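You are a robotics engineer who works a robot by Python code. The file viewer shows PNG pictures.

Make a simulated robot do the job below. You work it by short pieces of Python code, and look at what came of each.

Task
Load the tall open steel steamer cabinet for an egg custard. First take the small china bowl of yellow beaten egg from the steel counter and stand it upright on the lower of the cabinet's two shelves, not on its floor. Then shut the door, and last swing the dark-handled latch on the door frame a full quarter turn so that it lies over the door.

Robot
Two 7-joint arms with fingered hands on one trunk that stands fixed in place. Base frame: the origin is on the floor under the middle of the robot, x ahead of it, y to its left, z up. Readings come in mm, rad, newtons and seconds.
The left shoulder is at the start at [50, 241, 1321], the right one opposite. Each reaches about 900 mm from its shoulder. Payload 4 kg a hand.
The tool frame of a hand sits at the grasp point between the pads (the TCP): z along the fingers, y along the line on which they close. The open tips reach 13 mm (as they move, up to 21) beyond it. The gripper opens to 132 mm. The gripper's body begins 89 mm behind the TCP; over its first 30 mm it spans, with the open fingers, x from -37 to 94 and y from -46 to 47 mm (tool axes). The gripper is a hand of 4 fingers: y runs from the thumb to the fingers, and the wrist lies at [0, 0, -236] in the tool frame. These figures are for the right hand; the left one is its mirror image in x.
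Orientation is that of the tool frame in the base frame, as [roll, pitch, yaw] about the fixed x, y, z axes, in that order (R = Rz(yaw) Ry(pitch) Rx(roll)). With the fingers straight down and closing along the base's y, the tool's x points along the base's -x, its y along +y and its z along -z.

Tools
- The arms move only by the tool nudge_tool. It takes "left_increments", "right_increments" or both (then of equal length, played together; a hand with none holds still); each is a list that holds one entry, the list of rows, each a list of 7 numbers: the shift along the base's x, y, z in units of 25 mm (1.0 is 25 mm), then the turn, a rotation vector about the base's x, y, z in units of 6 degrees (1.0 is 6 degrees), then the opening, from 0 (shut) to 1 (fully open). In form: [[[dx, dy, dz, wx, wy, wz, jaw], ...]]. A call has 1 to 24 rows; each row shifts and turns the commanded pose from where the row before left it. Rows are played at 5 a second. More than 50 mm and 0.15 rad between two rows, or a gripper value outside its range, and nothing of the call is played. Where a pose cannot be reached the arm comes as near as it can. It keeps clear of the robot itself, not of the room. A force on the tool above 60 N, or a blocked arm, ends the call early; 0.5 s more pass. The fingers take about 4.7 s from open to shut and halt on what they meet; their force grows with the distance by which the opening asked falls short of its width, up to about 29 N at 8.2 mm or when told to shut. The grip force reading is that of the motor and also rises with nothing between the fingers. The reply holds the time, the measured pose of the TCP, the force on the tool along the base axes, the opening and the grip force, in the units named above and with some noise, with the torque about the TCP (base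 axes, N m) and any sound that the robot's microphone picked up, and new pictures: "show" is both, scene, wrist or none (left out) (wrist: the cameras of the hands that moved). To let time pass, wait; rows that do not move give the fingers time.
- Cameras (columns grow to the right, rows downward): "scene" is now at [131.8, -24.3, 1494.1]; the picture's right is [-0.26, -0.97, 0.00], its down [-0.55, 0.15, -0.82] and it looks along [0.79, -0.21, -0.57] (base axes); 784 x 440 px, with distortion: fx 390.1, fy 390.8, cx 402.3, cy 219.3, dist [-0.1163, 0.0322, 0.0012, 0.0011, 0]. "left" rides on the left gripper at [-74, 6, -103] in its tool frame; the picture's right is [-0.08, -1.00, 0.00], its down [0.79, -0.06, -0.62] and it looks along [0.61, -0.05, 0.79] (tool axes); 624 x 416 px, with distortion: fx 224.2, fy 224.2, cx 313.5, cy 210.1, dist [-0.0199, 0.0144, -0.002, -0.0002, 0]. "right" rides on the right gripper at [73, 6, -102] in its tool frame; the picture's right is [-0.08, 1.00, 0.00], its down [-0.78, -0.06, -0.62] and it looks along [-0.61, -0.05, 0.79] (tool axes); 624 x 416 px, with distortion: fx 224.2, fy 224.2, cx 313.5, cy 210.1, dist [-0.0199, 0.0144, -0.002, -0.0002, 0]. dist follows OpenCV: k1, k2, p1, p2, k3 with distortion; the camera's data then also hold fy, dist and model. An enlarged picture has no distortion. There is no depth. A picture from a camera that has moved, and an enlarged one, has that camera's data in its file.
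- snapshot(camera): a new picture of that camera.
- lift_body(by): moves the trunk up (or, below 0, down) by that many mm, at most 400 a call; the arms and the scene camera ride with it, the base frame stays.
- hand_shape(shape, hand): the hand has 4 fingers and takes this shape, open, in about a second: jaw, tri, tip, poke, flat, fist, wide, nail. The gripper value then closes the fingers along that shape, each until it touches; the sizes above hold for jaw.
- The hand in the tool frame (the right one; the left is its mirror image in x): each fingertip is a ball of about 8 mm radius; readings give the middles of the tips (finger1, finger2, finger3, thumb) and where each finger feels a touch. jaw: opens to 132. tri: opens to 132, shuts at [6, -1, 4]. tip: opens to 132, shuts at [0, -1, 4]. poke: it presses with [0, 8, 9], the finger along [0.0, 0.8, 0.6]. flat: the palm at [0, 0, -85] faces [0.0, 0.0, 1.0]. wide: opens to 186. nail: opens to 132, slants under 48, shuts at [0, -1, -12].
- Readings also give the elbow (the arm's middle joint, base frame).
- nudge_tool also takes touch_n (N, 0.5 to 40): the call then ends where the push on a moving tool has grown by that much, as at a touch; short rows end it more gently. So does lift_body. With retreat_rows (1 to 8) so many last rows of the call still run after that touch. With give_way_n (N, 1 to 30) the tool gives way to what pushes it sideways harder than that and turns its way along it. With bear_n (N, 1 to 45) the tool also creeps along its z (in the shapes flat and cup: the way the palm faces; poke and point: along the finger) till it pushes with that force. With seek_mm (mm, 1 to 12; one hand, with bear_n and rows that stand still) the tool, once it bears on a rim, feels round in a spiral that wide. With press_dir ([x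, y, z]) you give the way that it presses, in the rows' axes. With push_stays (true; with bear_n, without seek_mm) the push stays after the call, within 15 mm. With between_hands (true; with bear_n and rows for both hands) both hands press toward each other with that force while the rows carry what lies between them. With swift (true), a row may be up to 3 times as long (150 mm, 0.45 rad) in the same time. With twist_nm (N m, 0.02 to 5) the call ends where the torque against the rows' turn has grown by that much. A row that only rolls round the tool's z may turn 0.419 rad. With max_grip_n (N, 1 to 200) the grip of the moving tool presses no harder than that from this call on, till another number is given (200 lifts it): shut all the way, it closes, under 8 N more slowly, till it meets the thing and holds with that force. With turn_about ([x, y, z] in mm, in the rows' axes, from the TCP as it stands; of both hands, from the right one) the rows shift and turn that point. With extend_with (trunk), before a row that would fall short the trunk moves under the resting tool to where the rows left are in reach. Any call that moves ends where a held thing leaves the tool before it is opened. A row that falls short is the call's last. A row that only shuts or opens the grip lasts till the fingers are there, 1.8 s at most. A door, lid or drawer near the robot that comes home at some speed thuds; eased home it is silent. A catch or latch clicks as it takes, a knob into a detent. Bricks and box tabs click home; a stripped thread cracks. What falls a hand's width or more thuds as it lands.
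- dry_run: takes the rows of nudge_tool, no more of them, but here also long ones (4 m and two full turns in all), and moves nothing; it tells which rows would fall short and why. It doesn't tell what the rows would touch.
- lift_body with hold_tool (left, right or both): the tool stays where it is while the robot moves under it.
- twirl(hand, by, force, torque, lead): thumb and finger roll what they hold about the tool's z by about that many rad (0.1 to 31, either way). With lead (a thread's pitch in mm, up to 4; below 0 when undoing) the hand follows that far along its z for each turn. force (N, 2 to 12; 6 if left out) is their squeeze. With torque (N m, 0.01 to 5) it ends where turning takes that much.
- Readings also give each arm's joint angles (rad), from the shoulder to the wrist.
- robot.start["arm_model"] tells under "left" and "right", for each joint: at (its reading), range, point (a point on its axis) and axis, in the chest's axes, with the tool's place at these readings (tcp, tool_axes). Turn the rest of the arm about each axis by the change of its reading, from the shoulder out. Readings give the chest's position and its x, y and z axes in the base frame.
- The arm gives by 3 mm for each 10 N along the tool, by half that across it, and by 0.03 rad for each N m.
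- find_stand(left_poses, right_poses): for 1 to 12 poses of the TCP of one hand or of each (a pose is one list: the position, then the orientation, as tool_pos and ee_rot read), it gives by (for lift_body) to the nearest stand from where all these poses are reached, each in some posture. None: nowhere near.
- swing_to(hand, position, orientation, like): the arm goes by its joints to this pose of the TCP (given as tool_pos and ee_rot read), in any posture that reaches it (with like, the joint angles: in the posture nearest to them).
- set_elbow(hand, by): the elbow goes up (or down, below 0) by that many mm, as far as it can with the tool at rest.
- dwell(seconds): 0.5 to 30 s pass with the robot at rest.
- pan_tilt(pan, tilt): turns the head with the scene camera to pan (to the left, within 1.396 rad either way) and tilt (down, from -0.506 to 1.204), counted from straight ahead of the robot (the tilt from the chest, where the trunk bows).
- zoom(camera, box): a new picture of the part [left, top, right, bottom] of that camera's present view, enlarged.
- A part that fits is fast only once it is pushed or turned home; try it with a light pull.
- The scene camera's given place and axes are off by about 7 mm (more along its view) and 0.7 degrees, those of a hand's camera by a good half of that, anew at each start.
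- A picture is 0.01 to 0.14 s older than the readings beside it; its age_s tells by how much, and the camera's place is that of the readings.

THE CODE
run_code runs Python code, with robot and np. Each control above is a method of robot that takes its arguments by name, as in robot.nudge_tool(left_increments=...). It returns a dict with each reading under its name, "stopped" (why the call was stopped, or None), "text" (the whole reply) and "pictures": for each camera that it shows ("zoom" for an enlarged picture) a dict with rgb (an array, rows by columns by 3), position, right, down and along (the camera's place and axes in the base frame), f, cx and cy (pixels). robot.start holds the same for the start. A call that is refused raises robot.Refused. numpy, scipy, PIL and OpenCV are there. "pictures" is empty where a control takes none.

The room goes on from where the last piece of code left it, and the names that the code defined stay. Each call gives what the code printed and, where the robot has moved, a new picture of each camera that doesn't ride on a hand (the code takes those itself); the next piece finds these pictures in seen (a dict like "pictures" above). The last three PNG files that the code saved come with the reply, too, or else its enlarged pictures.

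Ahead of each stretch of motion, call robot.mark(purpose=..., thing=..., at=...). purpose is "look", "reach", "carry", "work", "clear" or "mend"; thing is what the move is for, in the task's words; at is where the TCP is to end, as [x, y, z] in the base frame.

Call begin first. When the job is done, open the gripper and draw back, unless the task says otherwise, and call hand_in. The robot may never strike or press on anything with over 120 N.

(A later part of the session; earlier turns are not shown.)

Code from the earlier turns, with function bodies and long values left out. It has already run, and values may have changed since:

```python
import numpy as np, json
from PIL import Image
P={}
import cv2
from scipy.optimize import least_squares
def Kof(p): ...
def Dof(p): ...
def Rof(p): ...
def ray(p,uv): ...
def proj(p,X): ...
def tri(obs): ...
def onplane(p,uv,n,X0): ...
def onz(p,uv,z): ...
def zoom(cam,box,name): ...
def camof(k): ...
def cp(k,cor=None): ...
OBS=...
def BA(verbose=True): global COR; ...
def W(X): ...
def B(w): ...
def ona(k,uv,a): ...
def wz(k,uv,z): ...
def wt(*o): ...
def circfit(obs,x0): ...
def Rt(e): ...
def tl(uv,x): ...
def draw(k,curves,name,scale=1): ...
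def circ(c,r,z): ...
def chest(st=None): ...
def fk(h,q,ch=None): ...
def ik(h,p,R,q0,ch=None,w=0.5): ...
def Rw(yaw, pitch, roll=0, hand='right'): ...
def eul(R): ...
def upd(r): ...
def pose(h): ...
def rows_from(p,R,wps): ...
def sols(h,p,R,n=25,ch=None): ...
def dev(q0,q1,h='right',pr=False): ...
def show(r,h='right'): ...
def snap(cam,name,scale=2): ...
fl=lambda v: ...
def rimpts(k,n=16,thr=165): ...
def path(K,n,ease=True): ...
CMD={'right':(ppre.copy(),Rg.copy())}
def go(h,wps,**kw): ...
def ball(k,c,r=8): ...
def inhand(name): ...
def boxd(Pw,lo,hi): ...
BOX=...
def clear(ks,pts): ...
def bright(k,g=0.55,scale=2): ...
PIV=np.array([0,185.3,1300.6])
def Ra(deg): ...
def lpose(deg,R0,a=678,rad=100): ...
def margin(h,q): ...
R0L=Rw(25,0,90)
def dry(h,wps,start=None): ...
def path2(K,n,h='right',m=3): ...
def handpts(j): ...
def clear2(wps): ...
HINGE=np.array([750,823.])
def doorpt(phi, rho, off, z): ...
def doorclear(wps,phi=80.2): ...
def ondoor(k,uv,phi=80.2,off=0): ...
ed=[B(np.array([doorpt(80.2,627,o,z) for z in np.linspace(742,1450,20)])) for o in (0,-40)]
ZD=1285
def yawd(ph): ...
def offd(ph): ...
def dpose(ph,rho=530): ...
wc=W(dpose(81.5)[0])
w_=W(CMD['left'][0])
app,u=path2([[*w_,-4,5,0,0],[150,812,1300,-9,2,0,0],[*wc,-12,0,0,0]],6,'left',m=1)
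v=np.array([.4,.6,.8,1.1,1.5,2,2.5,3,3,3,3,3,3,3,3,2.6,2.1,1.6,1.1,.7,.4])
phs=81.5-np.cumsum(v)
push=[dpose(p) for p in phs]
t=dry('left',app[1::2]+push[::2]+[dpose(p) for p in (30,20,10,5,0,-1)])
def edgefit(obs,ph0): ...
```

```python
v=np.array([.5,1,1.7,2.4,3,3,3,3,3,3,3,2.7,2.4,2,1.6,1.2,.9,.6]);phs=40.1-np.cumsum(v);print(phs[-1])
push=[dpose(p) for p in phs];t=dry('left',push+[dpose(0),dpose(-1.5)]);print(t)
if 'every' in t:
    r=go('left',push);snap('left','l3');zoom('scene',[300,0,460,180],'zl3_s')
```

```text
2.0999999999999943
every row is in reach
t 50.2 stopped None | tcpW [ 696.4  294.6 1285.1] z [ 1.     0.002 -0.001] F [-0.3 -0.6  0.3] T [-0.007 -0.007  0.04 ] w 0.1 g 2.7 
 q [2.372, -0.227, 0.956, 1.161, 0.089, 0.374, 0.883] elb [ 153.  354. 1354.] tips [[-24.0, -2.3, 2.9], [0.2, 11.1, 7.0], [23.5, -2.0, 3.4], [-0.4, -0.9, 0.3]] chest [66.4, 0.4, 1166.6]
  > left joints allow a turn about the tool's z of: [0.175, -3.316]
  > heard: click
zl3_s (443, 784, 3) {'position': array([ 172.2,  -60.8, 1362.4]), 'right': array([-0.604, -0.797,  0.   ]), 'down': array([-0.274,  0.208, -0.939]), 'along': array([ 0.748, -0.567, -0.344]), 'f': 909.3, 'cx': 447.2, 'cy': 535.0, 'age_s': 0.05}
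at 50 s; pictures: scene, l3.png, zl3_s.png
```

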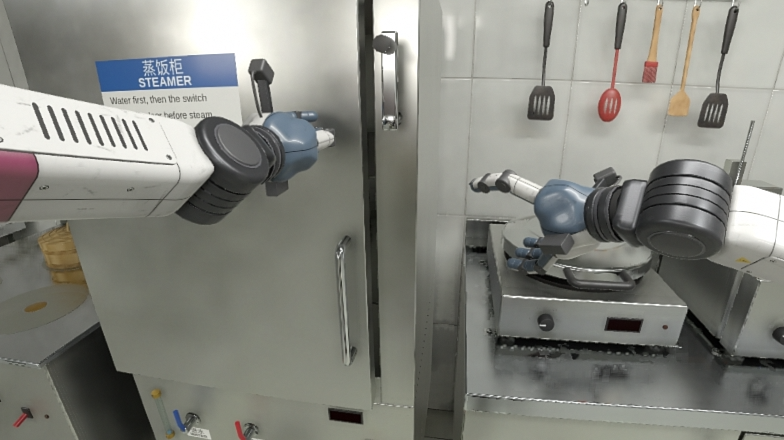

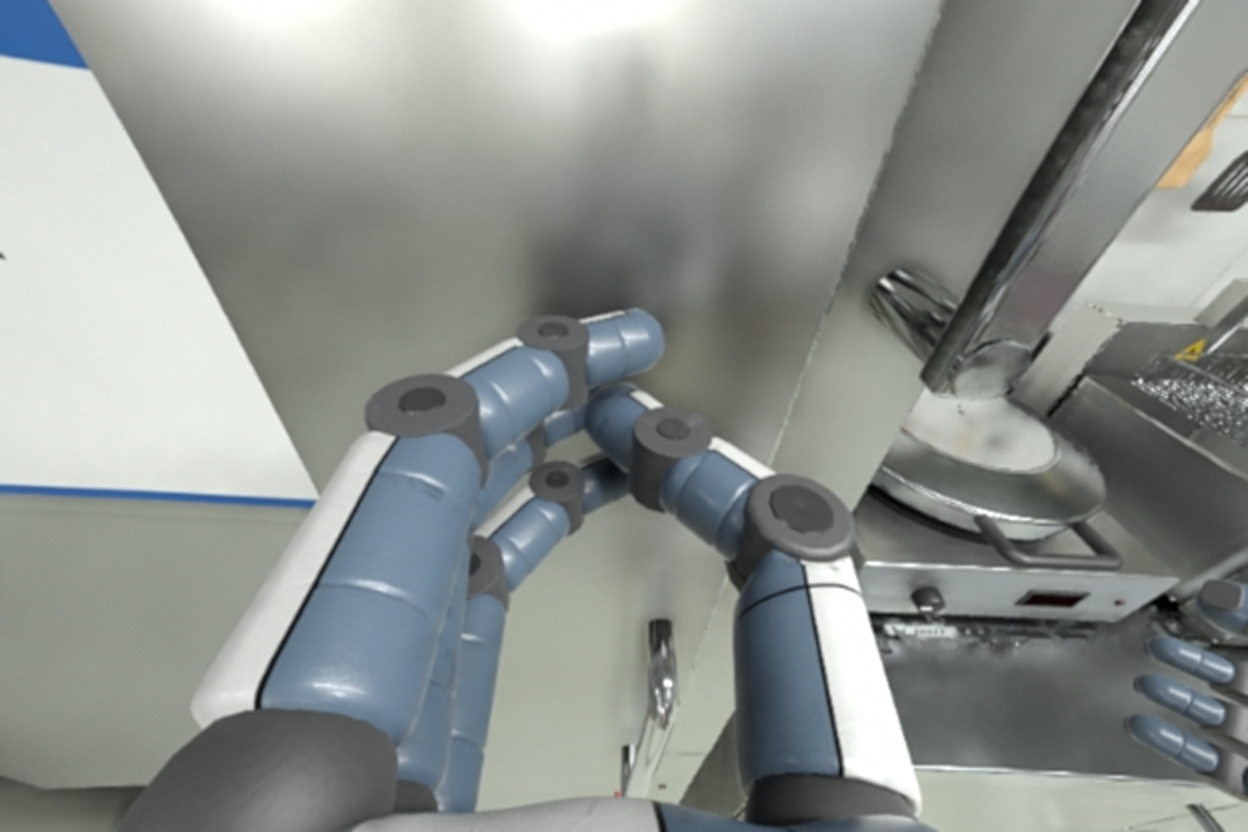

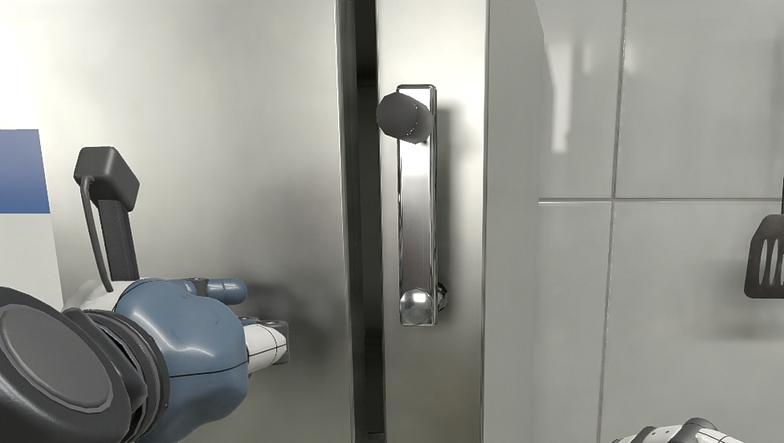

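```python
P['s4']=seen['scene']
def vline(obs):
    A=[];b=[]
    for k,uv in obs:
        o,d=ray(cp(k),uv);o,d=W(o)[:2],W(d)[:2];d/=np.linalg.norm(d);n=np.array([-d[1],d[0]]);A.append(n);b.append(n@o)
    x=np.linalg.lstsq(np.array(A),np.array(b),rcond=None)[0];return x,np.array(A)@x-b
print('outer edge',vline([('l3',(471,1)),('l3',(387,231)),('zl3_s',(335,5)),('zl3_s',(351,435))]))
print('frame right edge',vline([('l3',(428,254)),('l3',(459,200)),('zl3_s',(488,5)),('zl3_s',(482,435))]))
print('cap',wt(('l3',(496,184)),*OBS['cap']))
zoom('scene',[90,330,430,440],'zd4_s');zoom('scene',[335,350,425,425],'zd5_s');snap('right','r12')
```

```text
outer edge (array([728.07, 232.03]), array([-1.095,  1.077, -0.119,  0.143]))
frame right edge (array([770.263, 150.742]), array([ 0.467, -0.468, -0.146,  0.148]))
cap (array([ 711.305,  185.433, 1299.936]), [1.8, 0.8, 0.5, 0.9])
zd4_s (443, 784, 3) {'position': array([ 172.2,  -60.8, 1362.4]), 'right': array([-0.604, -0.797,  0.   ]), 'down': array([-0.274,  0.208, -0.939]), 'along': array([ 0.748, -0.567, -0.344]), 'f': 819.6, 'cx': 723.9, 'cy': -98.2, 'age_s': 0.05}
zd5_s (443, 784, 3) {'position': array([ 172.2,  -60.8, 1362.4]), 'right': array([-0.604, -0.797,  0.   ]), 'down': array([-0.274,  0.208, -0.939]), 'along': array([ 0.748, -0.567, -0.344]), 'f': 2153.8, 'cx': 520.3, 'cy': -729.2, 'age_s': 0.05}
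at 50 s; pictures: zd4_s.png, zd5_s.png, r12.png
```

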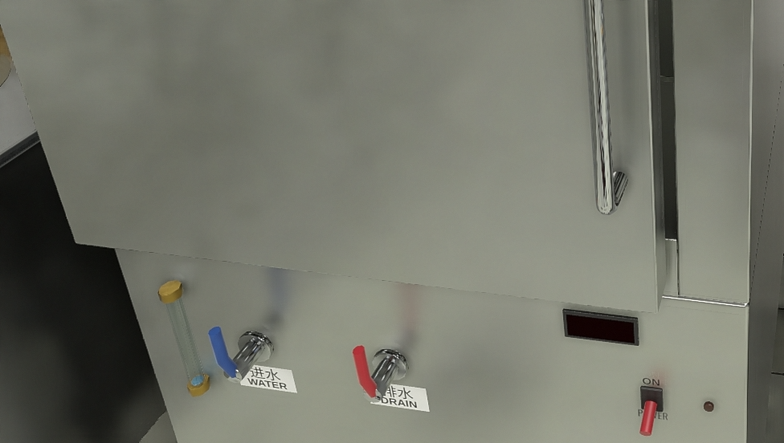

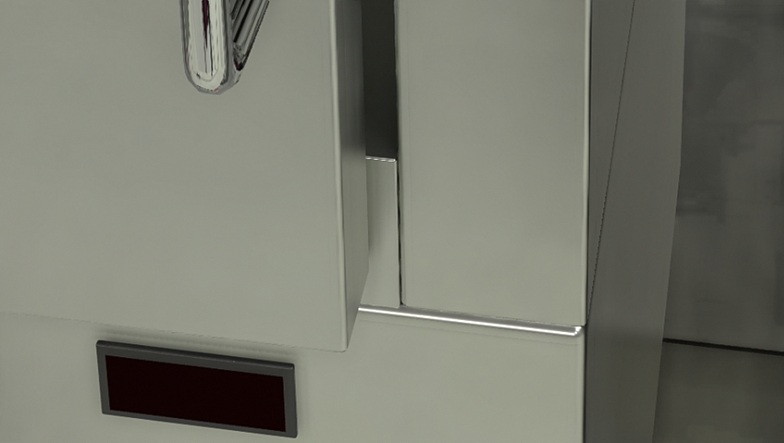

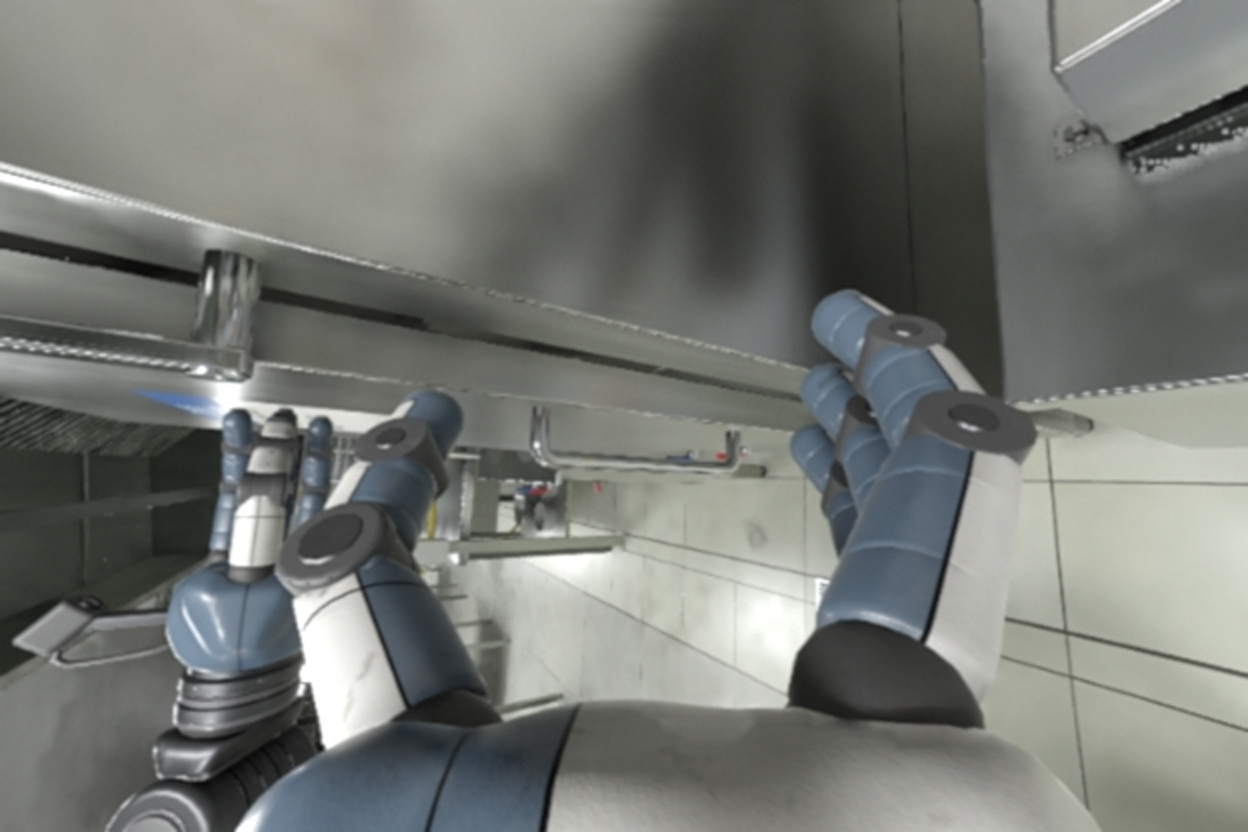

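```python
print('bottom corners',wz('zd4_s',(77,243),742.4),wz('zd4_s',(657,312),742.4),wz('zd5_s',(346,351),742.4),'inner',wz('zd5_s',(368,270),742.4))
print('outer edge',vline([('l3',(471,1)),('l3',(387,231)),('zl3_s',(335,5)),('zl3_s',(351,435)),('r12',(150,185)),('r12',(200,191))]))
print('sign top',ona('s4',(96,61),728),ona('s4',(235,54),728))
```

```text
bottom corners [729.319 836.377 742.4  ] [729.891 230.692 742.4  ] [729.019 229.958 742.4  ] inner [765.822 229.873 742.4  ]
outer edge (array([728.657, 231.958]), array([-0.896,  1.285, -0.334, -0.072, -0.217,  0.513]))
sign top [ 728.     677.729 1400.946] [ 728.     419.868 1398.728]
at 50 s; pictures: none, as the robot has not moved
```

```python
BOX['door']=([728,230,742],[771,840,1530]);BOX['handle']=([670,245,870],[730,275,1120])
ppre=W(lpose(0,R0L,635)[0]);ppre[1]-=20
KR=[[690,20,1170,40,20,60,.8],[655,65,1320,30,5,85,.6],[*ppre,25,0,90,.45]]
KL=[[*W(CMD['left'][0]),0,0,0,0],[610,340,1280,3,2,0,.2],[430,510,1230,15,10,0,.8]]
wr,u1=path2(KR,14);wlf,u2=path2(KL,14,'left')
c=clear2(path2(KR,60)[0]);print(u1,u2,c)
RR,RL=rows_from(*CMD['right'],wr),rows_from(*CMD['left'],wlf)
t=robot.dry_run(right_increments=[RR],left_increments=[RL])['text'];print(t)
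if 'every' in t and c['latch']>8:
    robot.mark(purpose='reach',thing='latch',at=fl(lpose(0,R0L)[0]))
    r=upd(robot.nudge_tool(right_increments=[RR],left_increments=[RL]));show(r);show(r,'left')
    CMD['right']=wr[-1][:2];CMD['left']=wlf[-1][:2]
    def pegc(deg,a,r=12):
        t=np.linspace(0,2*np.pi,30);c=W(lpose(deg,R0L,a)[0]);return B(c+r*np.c_[0*t,np.cos(t),np.sin(t)])
    snap('right','r13');draw('r13',[pegc(0,661),pegc(0,712)],'r13.png',2)
    print(dry('right',[(*lpose(d,R0L),0) for d in np.linspace(0,95,20)]+[(*lpose(90,R0L,590),1)]))
```

```text
0.5973907043820863 0.6403621291316008 {'post': 110, 'griddle': 190, 'latch': 24, 'upper': 189, 'lower': 286, 'door': 99, 'handle': 197}
every row is in reach
left fingertips at the last pose, as now bent (base frame): [[670.0, 52.0, 1253.0], [676.0, 63.0, 1230.0], [663.0, 56.0, 1208.0], [664.0, 56.0, 1231.0]]
right fingertips at the last pose, as now bent (base frame): [[563.0, -354.0, 1340.0], [572.0, -333.0, 1340.0], [579.0, -311.0, 1340.0], [569.0, -332.0, 1464.0]]
t 53.6 stopped None | tcpW [ 634.1  165.3 1401.2] z [ 0.906  0.424 -0.003] F [-0.1  0.5 -0.4] T [-0.    -0.014  0.   ] w 58.8 g 0.0 
 q [2.011, 1.004, 2.096, 2.211, 0.569, 1.745, 1.082] elb [ 560. -170. 1240.] tips [[22.7, 36.8, 4.7], [-0.8, 37.2, 5.1], [-23.4, 36.8, 4.6], [-0.4, -38.8, 3.5]] chest [65.9, 0.2, 1167.3]
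  > left joints allow a turn about the tool's z of: [5.061, -4.014]
  > right joints allow a turn about the tool's z of: [2.094, -4.363]
t 53.6 stopped None | tcpW [ 432.6  509.7 1230.7] z [ 0.952  0.255 -0.172] F [-1.1 -0.2  0. ] T [ 0.021  0.007 -0.02 ] w 103.8 g 0.1 
 q [2.712, 0.483, 0.648, 2.04, 0.054, 0.52, 0.824] elb [ -76.  463. 1416.] tips [[-23.0, 60.8, 5.1], [-0.1, 60.3, 5.2], [22.8, 60.6, 6.2], [-0.6, -62.4, 3.1]] chest [65.9, 0.2, 1167.3]
  > left joints allow a turn about the tool's z of: [5.061, -4.014]
  > right joints allow a turn about the tool's z of: [2.094, -4.363]
every row is in reach
at 54 s; pictures: scene, r13.png
```

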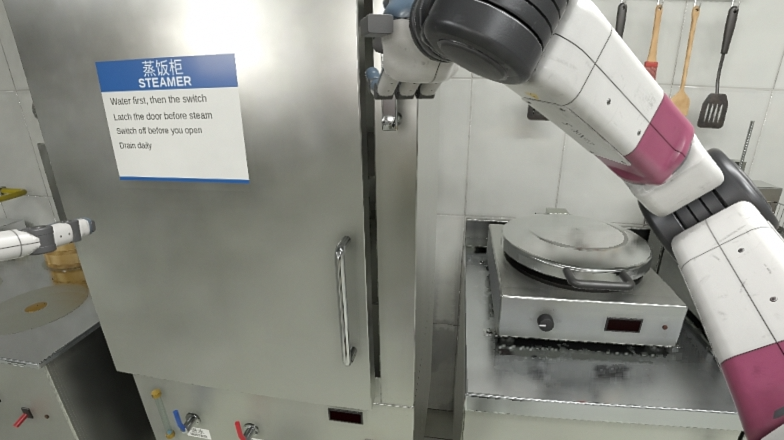

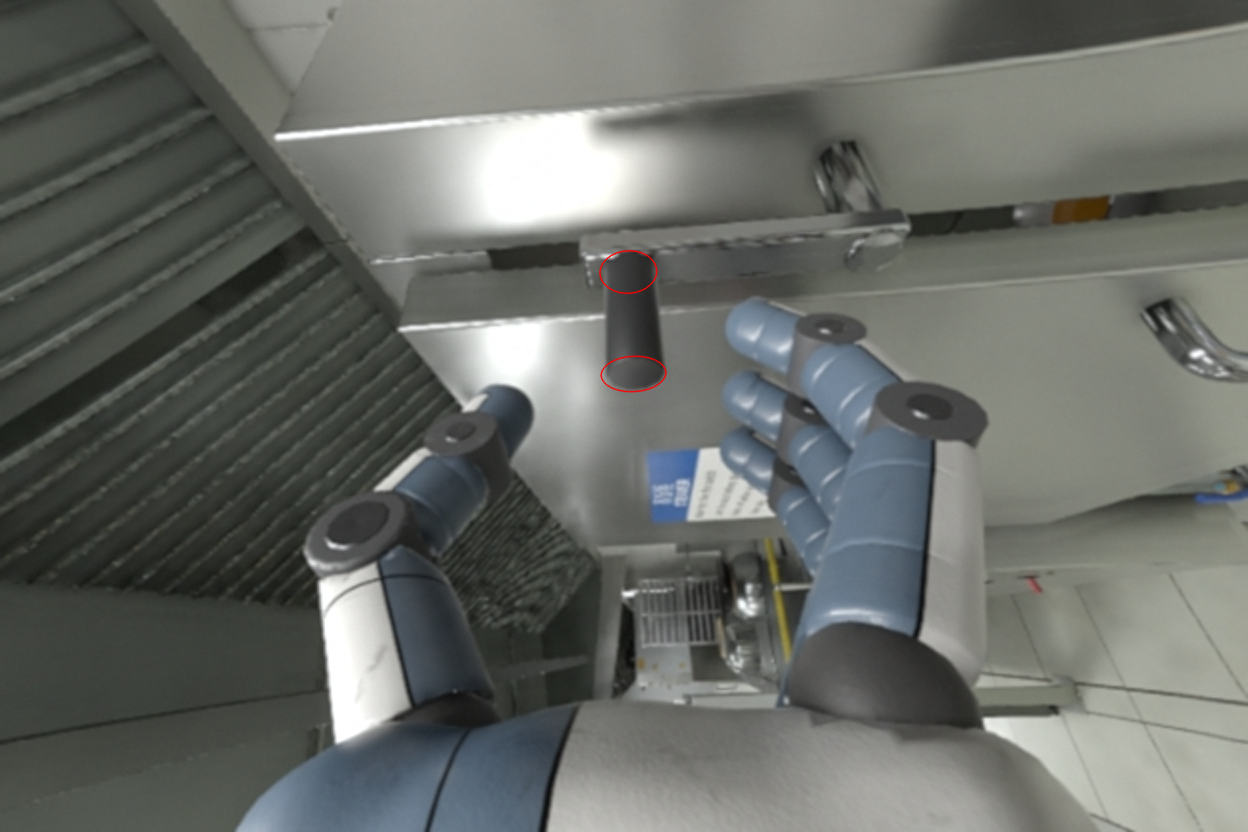

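```python
gW=np.array([679.5,183.2,1399.8])
wps,u=path2([[*ppre,25,0,90,.45],[*gW,25,0,90,.3]],5,m=1)
r=go('right',wps+[(B(gW),R0L,0.0)]*2,max_grip_n=18)
snap('right','r14');draw('r14',[pegc(0,661,11),pegc(0,712,11)],'r14.png',2)
```

```text
t 57.2 stopped None | tcpW [ 678.9  182.3 1401.7] z [ 0.906  0.424 -0.001] F [2.  0.4 4.9] T [-0.028  0.028  0.01 ] w 10.0 g 18.0 
 q [1.974, 1.007, 2.058, 2.086, 0.515, 1.6, 1.052] elb [ 563. -167. 1230.] tips [[22.7, -1.2, 1.7], [0.5, 18.2, 5.1], [-23.6, -3.1, 1.2], [0.2, -17.1, 3.9]] chest [65.9, 0.5, 1167.3]
  > left_mean force: [0.1, -0.47, -0.26]
  > right_mean force: [1.78, -0.67, 4.23]
  > right_touch: [-, [0.4, 11.8, 5.8], -, [0.4, -9.4, 2.4]]
  > right joints allow a turn about the tool's z of: [2.269, -4.538]
at 57 s; pictures: scene, r14.png
```

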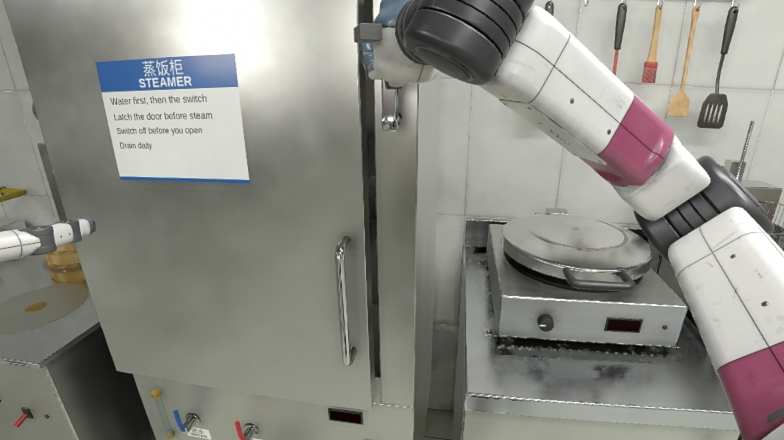

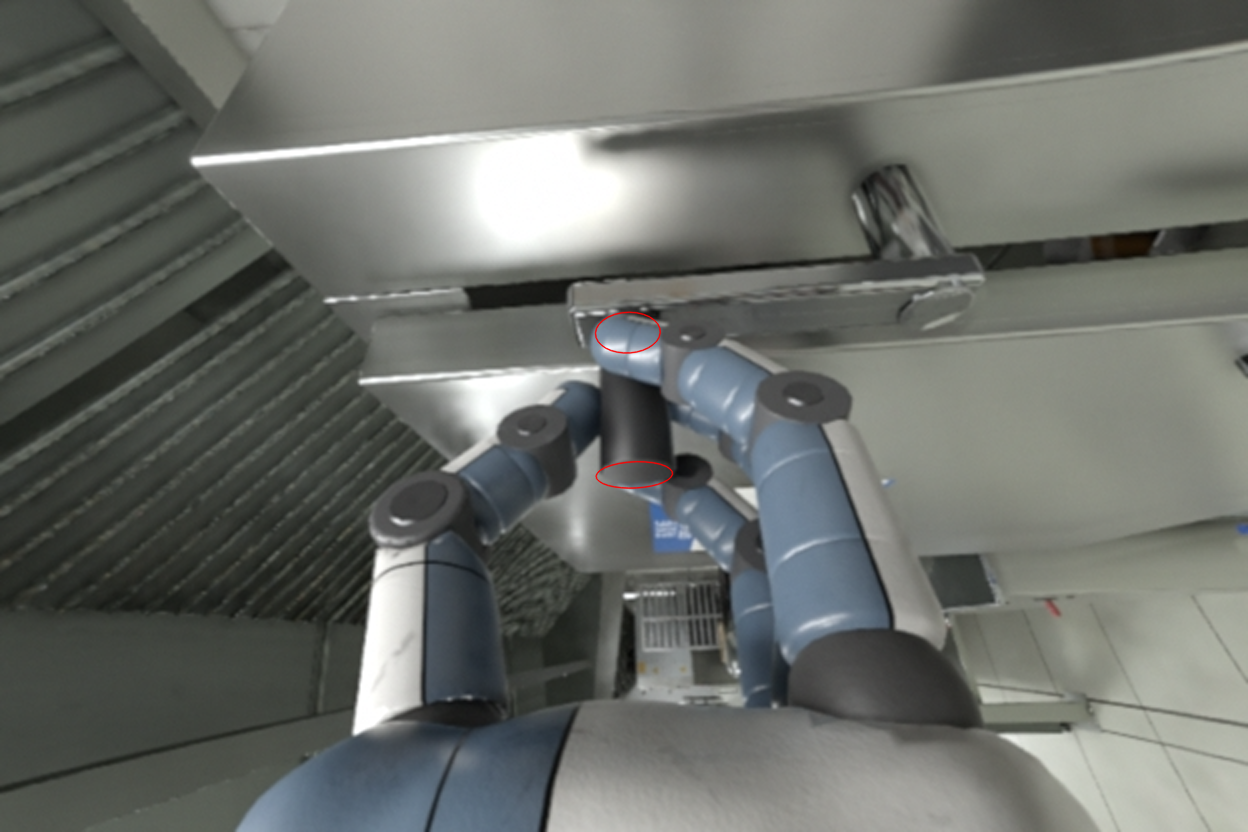

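```python
C0=B(PIV);g2=B([679.5,183.0,1400.8])
def tpose(d): return (C0+Ra(d)@(g2-C0),Ra(d)@R0L,0.0)
v=np.array([1.5,3,4.5,6,6,6,6,6,6,6,6,6,6,6,5,3.5,2]);ds=np.cumsum(v);print(ds[-1])
t=dry('right',[tpose(d) for d in list(ds)+[90,95]]);print(t)
if 'every' in t:
    robot.mark(purpose='work',thing='latch',at=fl(tpose(90)[0]))
    r=go('right',[tpose(d) for d in ds])
    snap('right','r15');draw('r15',[pegc(ds[-1],661,11),pegc(ds[-1],712,11)],'r15.png',2);zoom('scene',[290,60,430,180],'zl4_s')
```

```text
85.5
every row is in reach
t 61.1 stopped None | tcpW [ 679.7  284.8 1310.3] z [ 0.906  0.028 -0.422] F [1.6 3.8 0.7] T [ 0.007  0.007 -0.03 ] w 8.0 g 18.7 
 q [2.388, 0.506, 1.333, 1.546, 0.998, 1.792, 0.047] elb [ 507.  -34. 1356.] tips [[23.3, -1.8, 1.5], [-0.8, 18.6, 5.9], [-22.8, -4.2, 1.0], [0.0, -14.5, 3.1]] chest [67.9, 1.4, 1165.4]
  > right_touch: [-, [-0.3, 13.3, 6.3], -, [0.1, -8.0, 2.7]]
  > right joints allow a turn about the tool's z of: [3.142, -3.142]
zl4_s (443, 784, 3) {'position': array([ 173.3,  -60.6, 1362. ]), 'right': array([-0.604, -0.797,  0.001]), 'down': array([-0.275,  0.208, -0.939]), 'along': array([ 0.748, -0.567, -0.344]), 'f': 1386.5, 'cx': 547.7, 'cy': 583.0, 'age_s': 0.022}
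at 61 s; pictures: scene, r15.png, zl4_s.png
```

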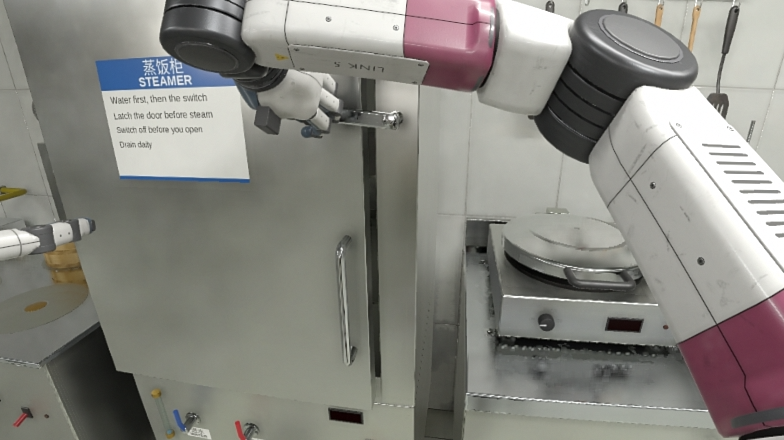

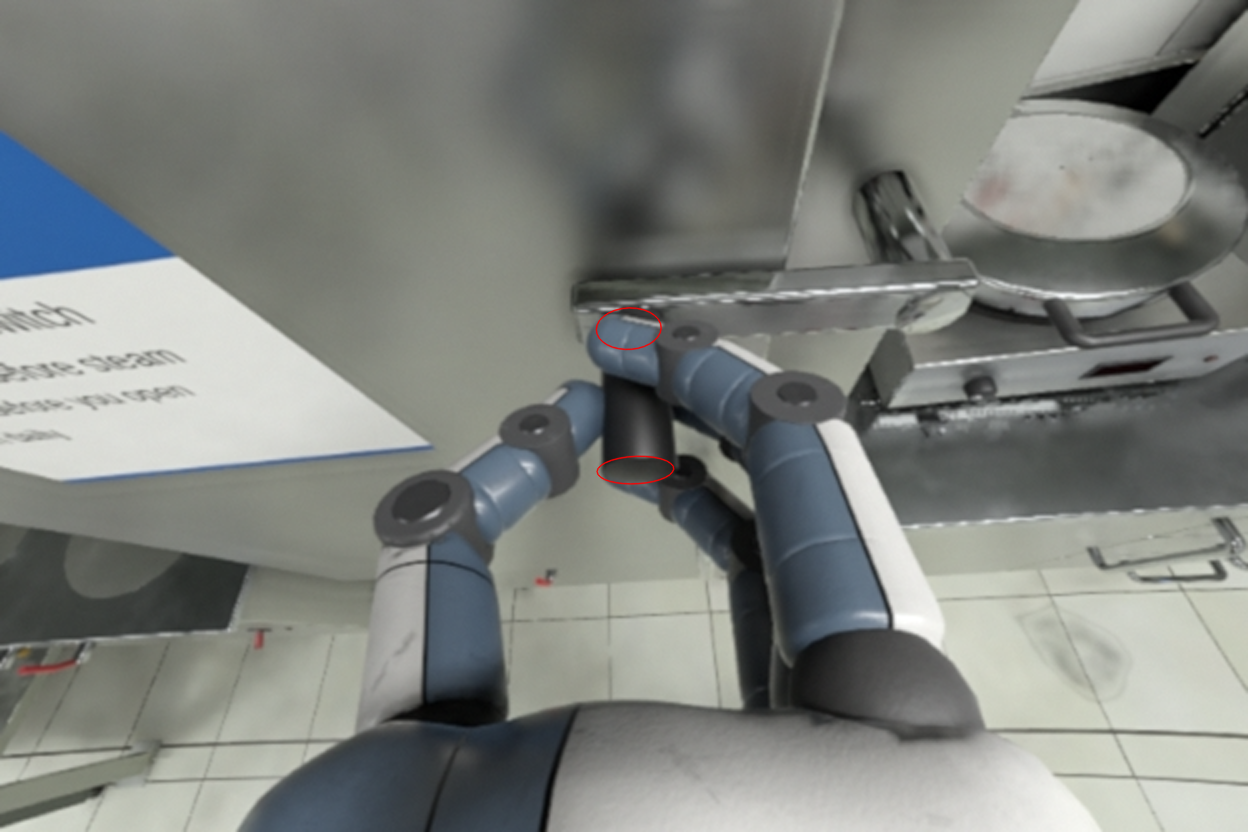

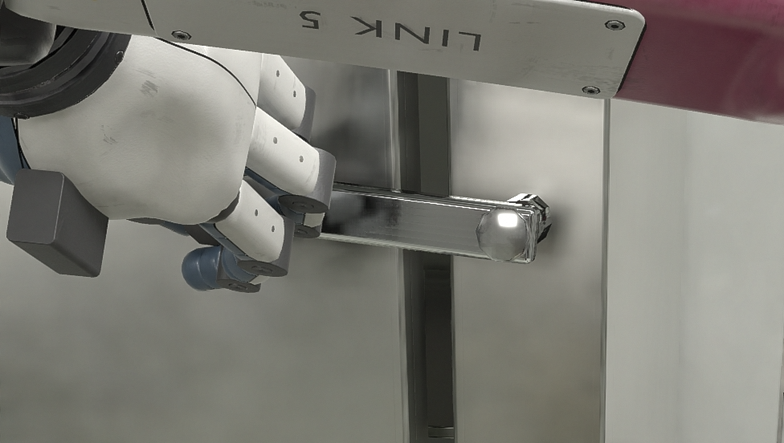

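```python
def ang(k,u1,u2,a=714):
    A,Bq=ona(k,u1,a),ona(k,u2,a);d=Bq-A;return round(np.degrees(np.arctan2(d[1],d[2])),1)
print('before',ang('zl4_s',(528,264),(322,236)))
r=go('right',[tpose(d) for d in (87,88.5,89.5,90.5,91.5,92.5,93.5,94.5)],touch_n=6)
snap('right','r16');draw('r16',[pegc(90,661,11),pegc(90,712,11)],'r16.png',2);zoom('scene',[290,60,430,180],'zl5_s')
```

```text
before 83.6
t 63.3 stopped stopped in row 8 (right hand): the force on the tool changed by as much as was asked; the commanded pose now lies on the row's line, as far along as the tool got | tcpW [ 678.8  287.2 1299.4] z [ 0.906 -0.023 -0.422] F [0.6 0.6 1. ] T [ 0.014 -0.014 -0.08 ] w 7.2 g 17.4 
 q [2.421, 0.457, 1.234, 1.517, 1.056, 1.78, -0.021] elb [ 495.  -24. 1368.] tips [[23.1, -3.8, 1.1], [-0.8, 18.6, 5.9], [-22.4, -4.9, 1.4], [0.0, -14.5, 3.1]] chest [66.9, -0.1, 1168.5]
  > right_touch: [-, [0.6, 13.6, 5.5], -, [0.3, -8.1, 2.6]]
  > right joints allow a turn about the tool's z of: [3.142, -2.967]
  > stopped in row 8 (right hand): the force on the tool changed by as much as was asked; the commanded pose now lies on the row's line, as far along as the tool got
zl5_s (443, 784, 3) {'position': array([ 171.9,  -60.8, 1362.8]), 'right': array([-0.604, -0.797,  0.   ]), 'down': array([-0.274,  0.208, -0.939]), 'along': array([ 0.748, -0.567, -0.344]), 'f': 1386.5, 'cx': 547.7, 'cy': 583.0, 'age_s': 0.023}
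at 63 s; pictures: scene, r16.png, zl5_s.png
```

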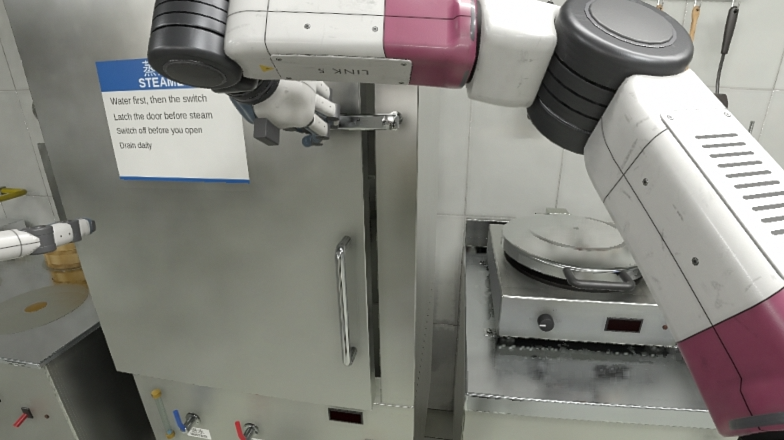

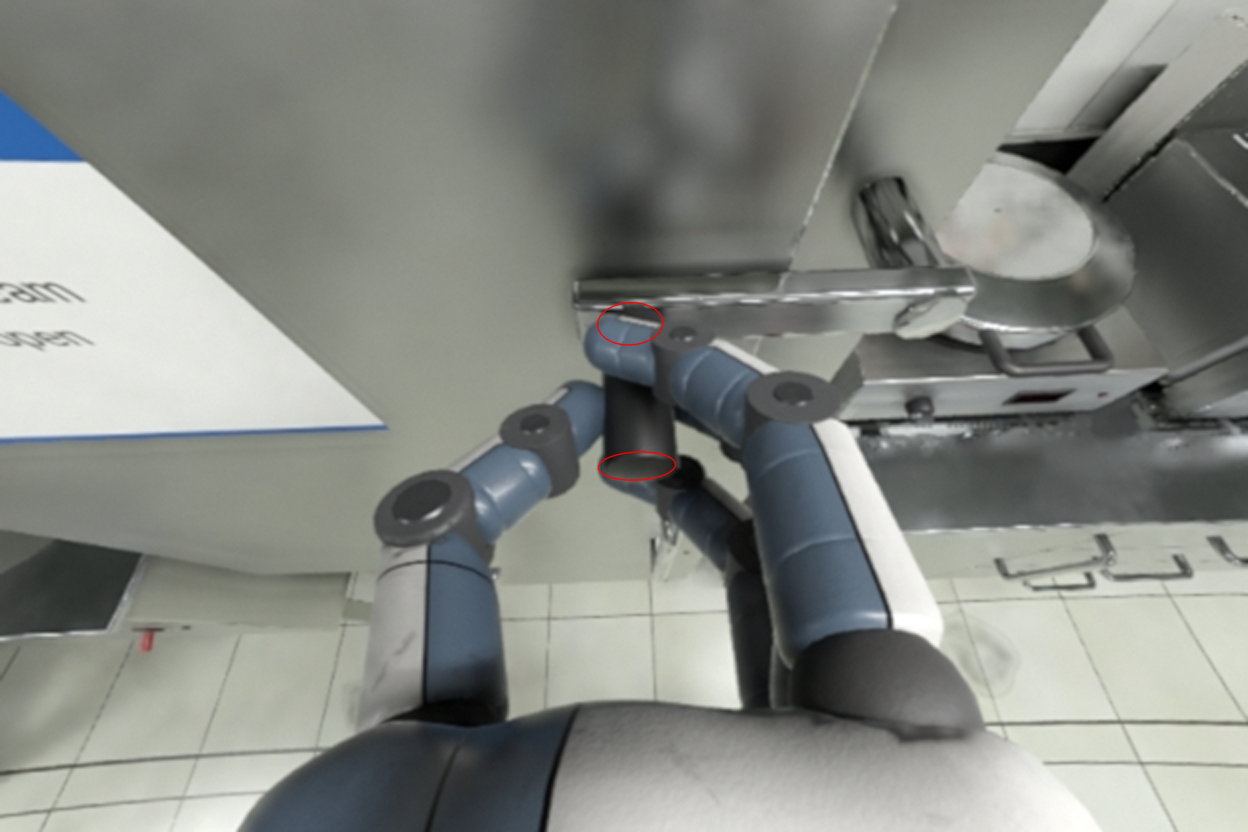

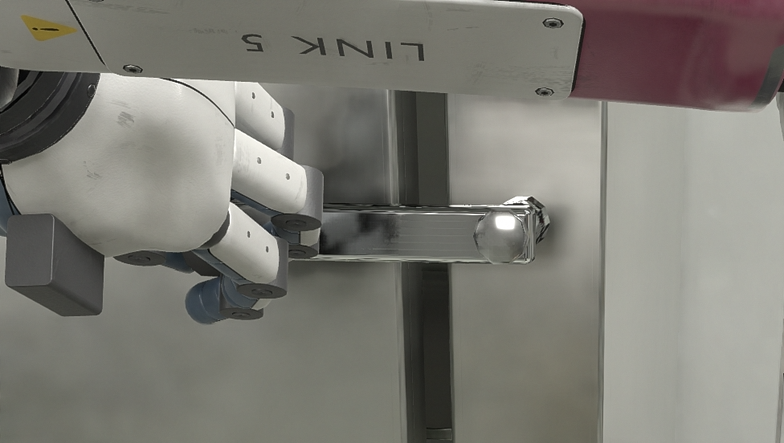

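```python
print('now',ang('zl5_s',(525,263),(320,260)))
p,R=pose('right');CMD['right']=(p,R);w=W(p)
back=[(B(w+[-da,-db,0]),R,j) for da,db,j in [(8,0,.55),(25,0,.6),(50,0,.65),(78,3,.7),(100,6,.75),(112,8,.8)]]
t=dry('right',back);print(t)
if 'every' in t:
    robot.mark(purpose='clear',thing='latch',at=fl(back[-1][0]))
    r=go('right',[(p,R,.5)]+back)
    snap('right','r17');draw('r17',[pegc(90,661,11),pegc(90,712,11)],'r17.png',2);zoom('scene',[290,60,430,180],'zl6_s');snap('left','l4')
```

```text
now 90.3
every row is in reach
t 66.5 stopped None | tcpW [ 567.6  276.6 1299.9] z [ 0.908 -0.03  -0.419] F [-0.6 -0.4  1.1] T [-0.    -0.057  0.02 ] w 105.1 g 0.0 
 q [2.642, 0.325, 1.115, 1.735, 1.358, 1.833, 0.234] elb [ 441.  -23. 1426.] tips [[22.4, 60.8, 5.5], [-0.5, 60.5, 5.8], [-23.3, 60.6, 5.8], [0.3, -60.5, 4.4]] chest [65.6, 0.2, 1168.0]
  > right joints allow a turn about the tool's z of: [2.793, -3.142]
zl6_s (443, 784, 3) {'position': array([ 171.2,  -61.1, 1363.6]), 'right': array([-0.604, -0.797, -0.   ]), 'down': array([-0.274,  0.208, -0.939]), 'along': array([ 0.748, -0.567, -0.344]), 'f': 1386.5, 'cx': 547.7, 'cy': 583.0, 'age_s': 0.037}
at 66 s; pictures: scene, r17.png, zl6_s.png, l4.png
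```

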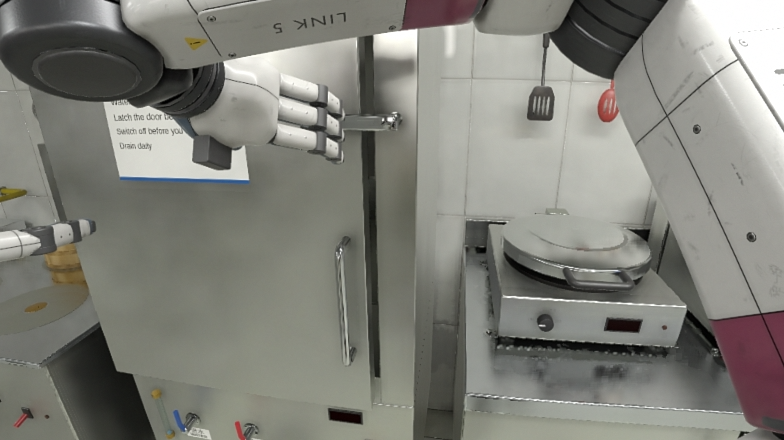

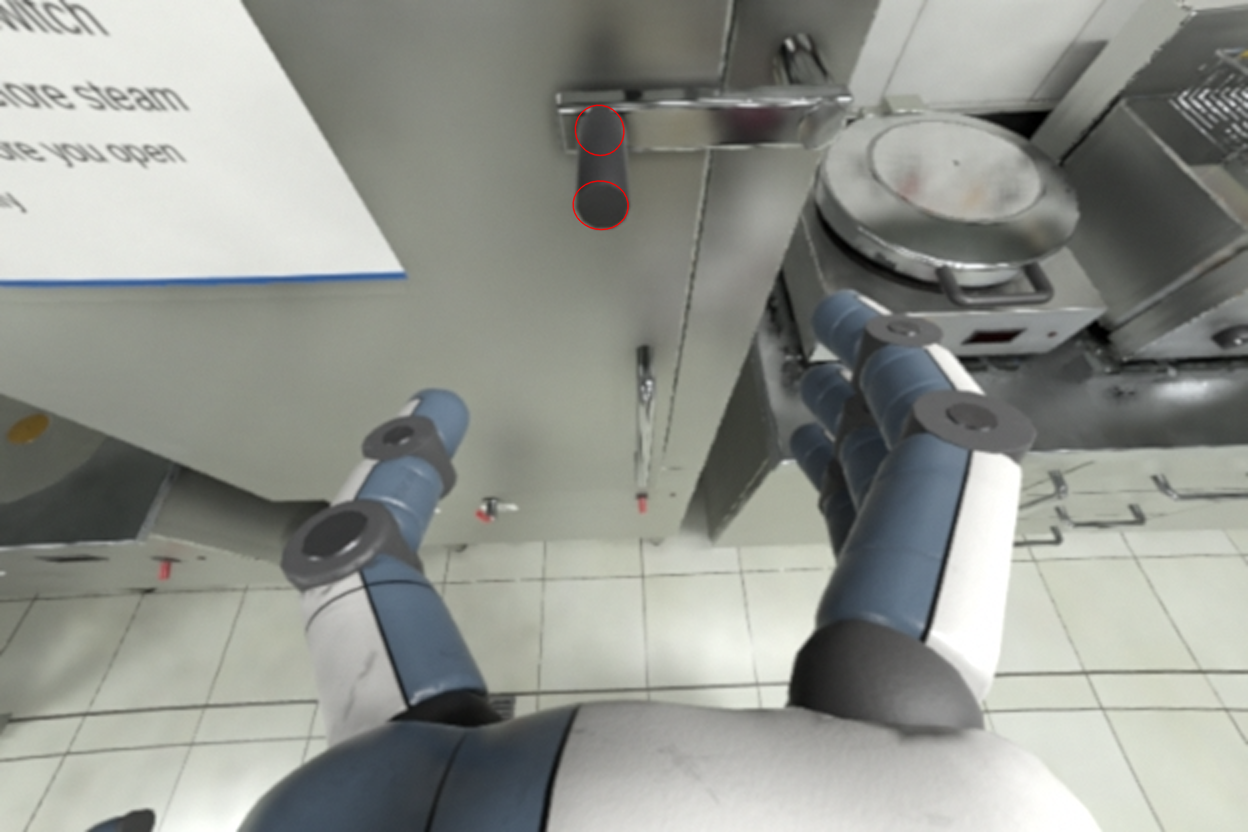

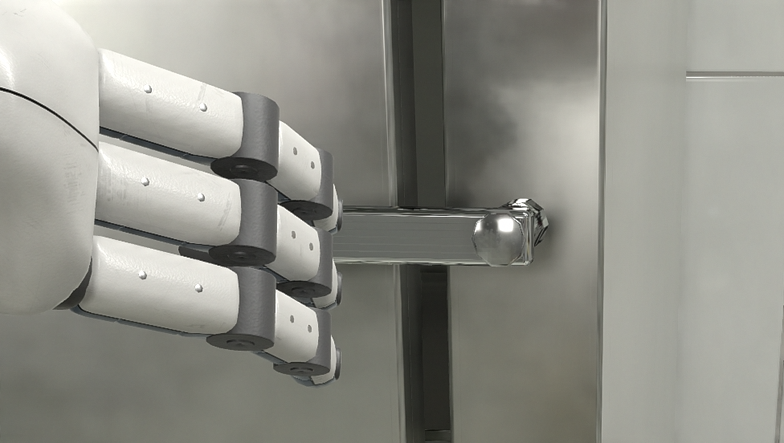

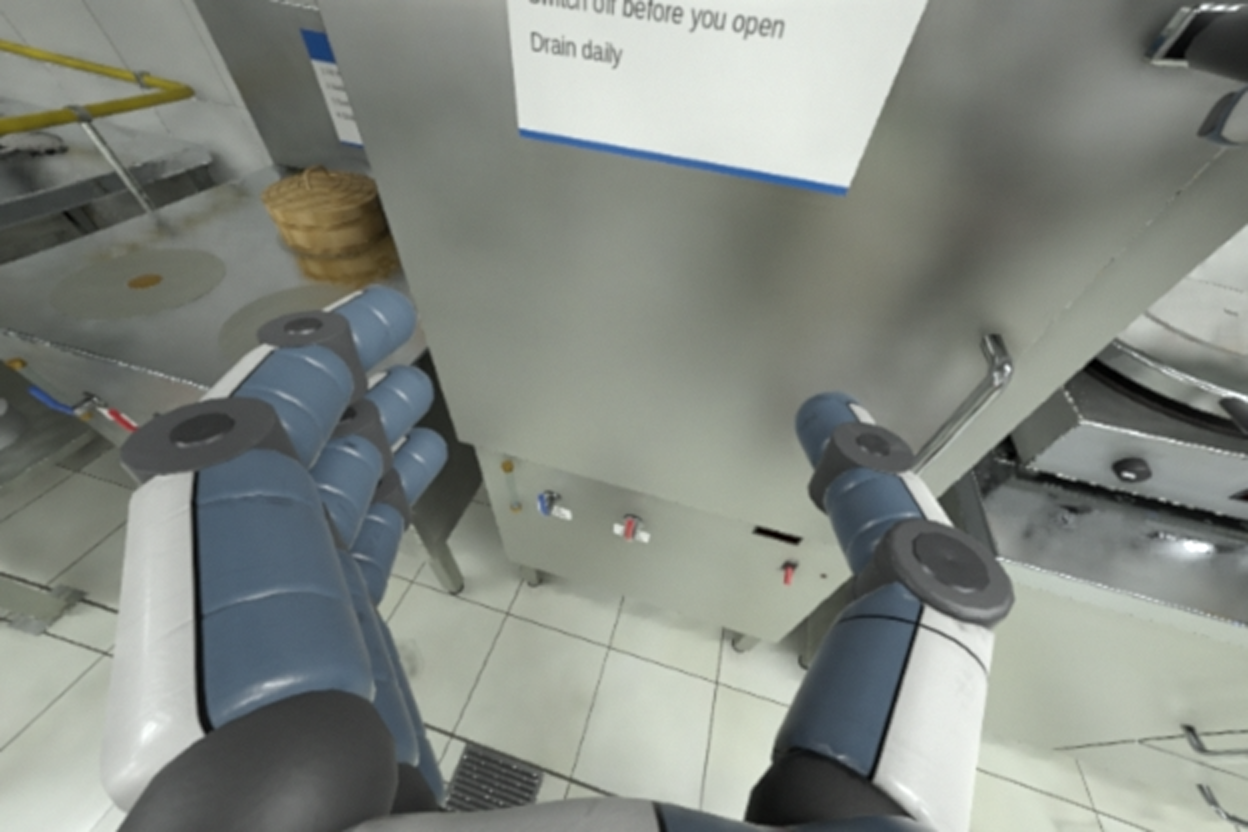

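Request:
hand_in()

```text
Handed in.
```

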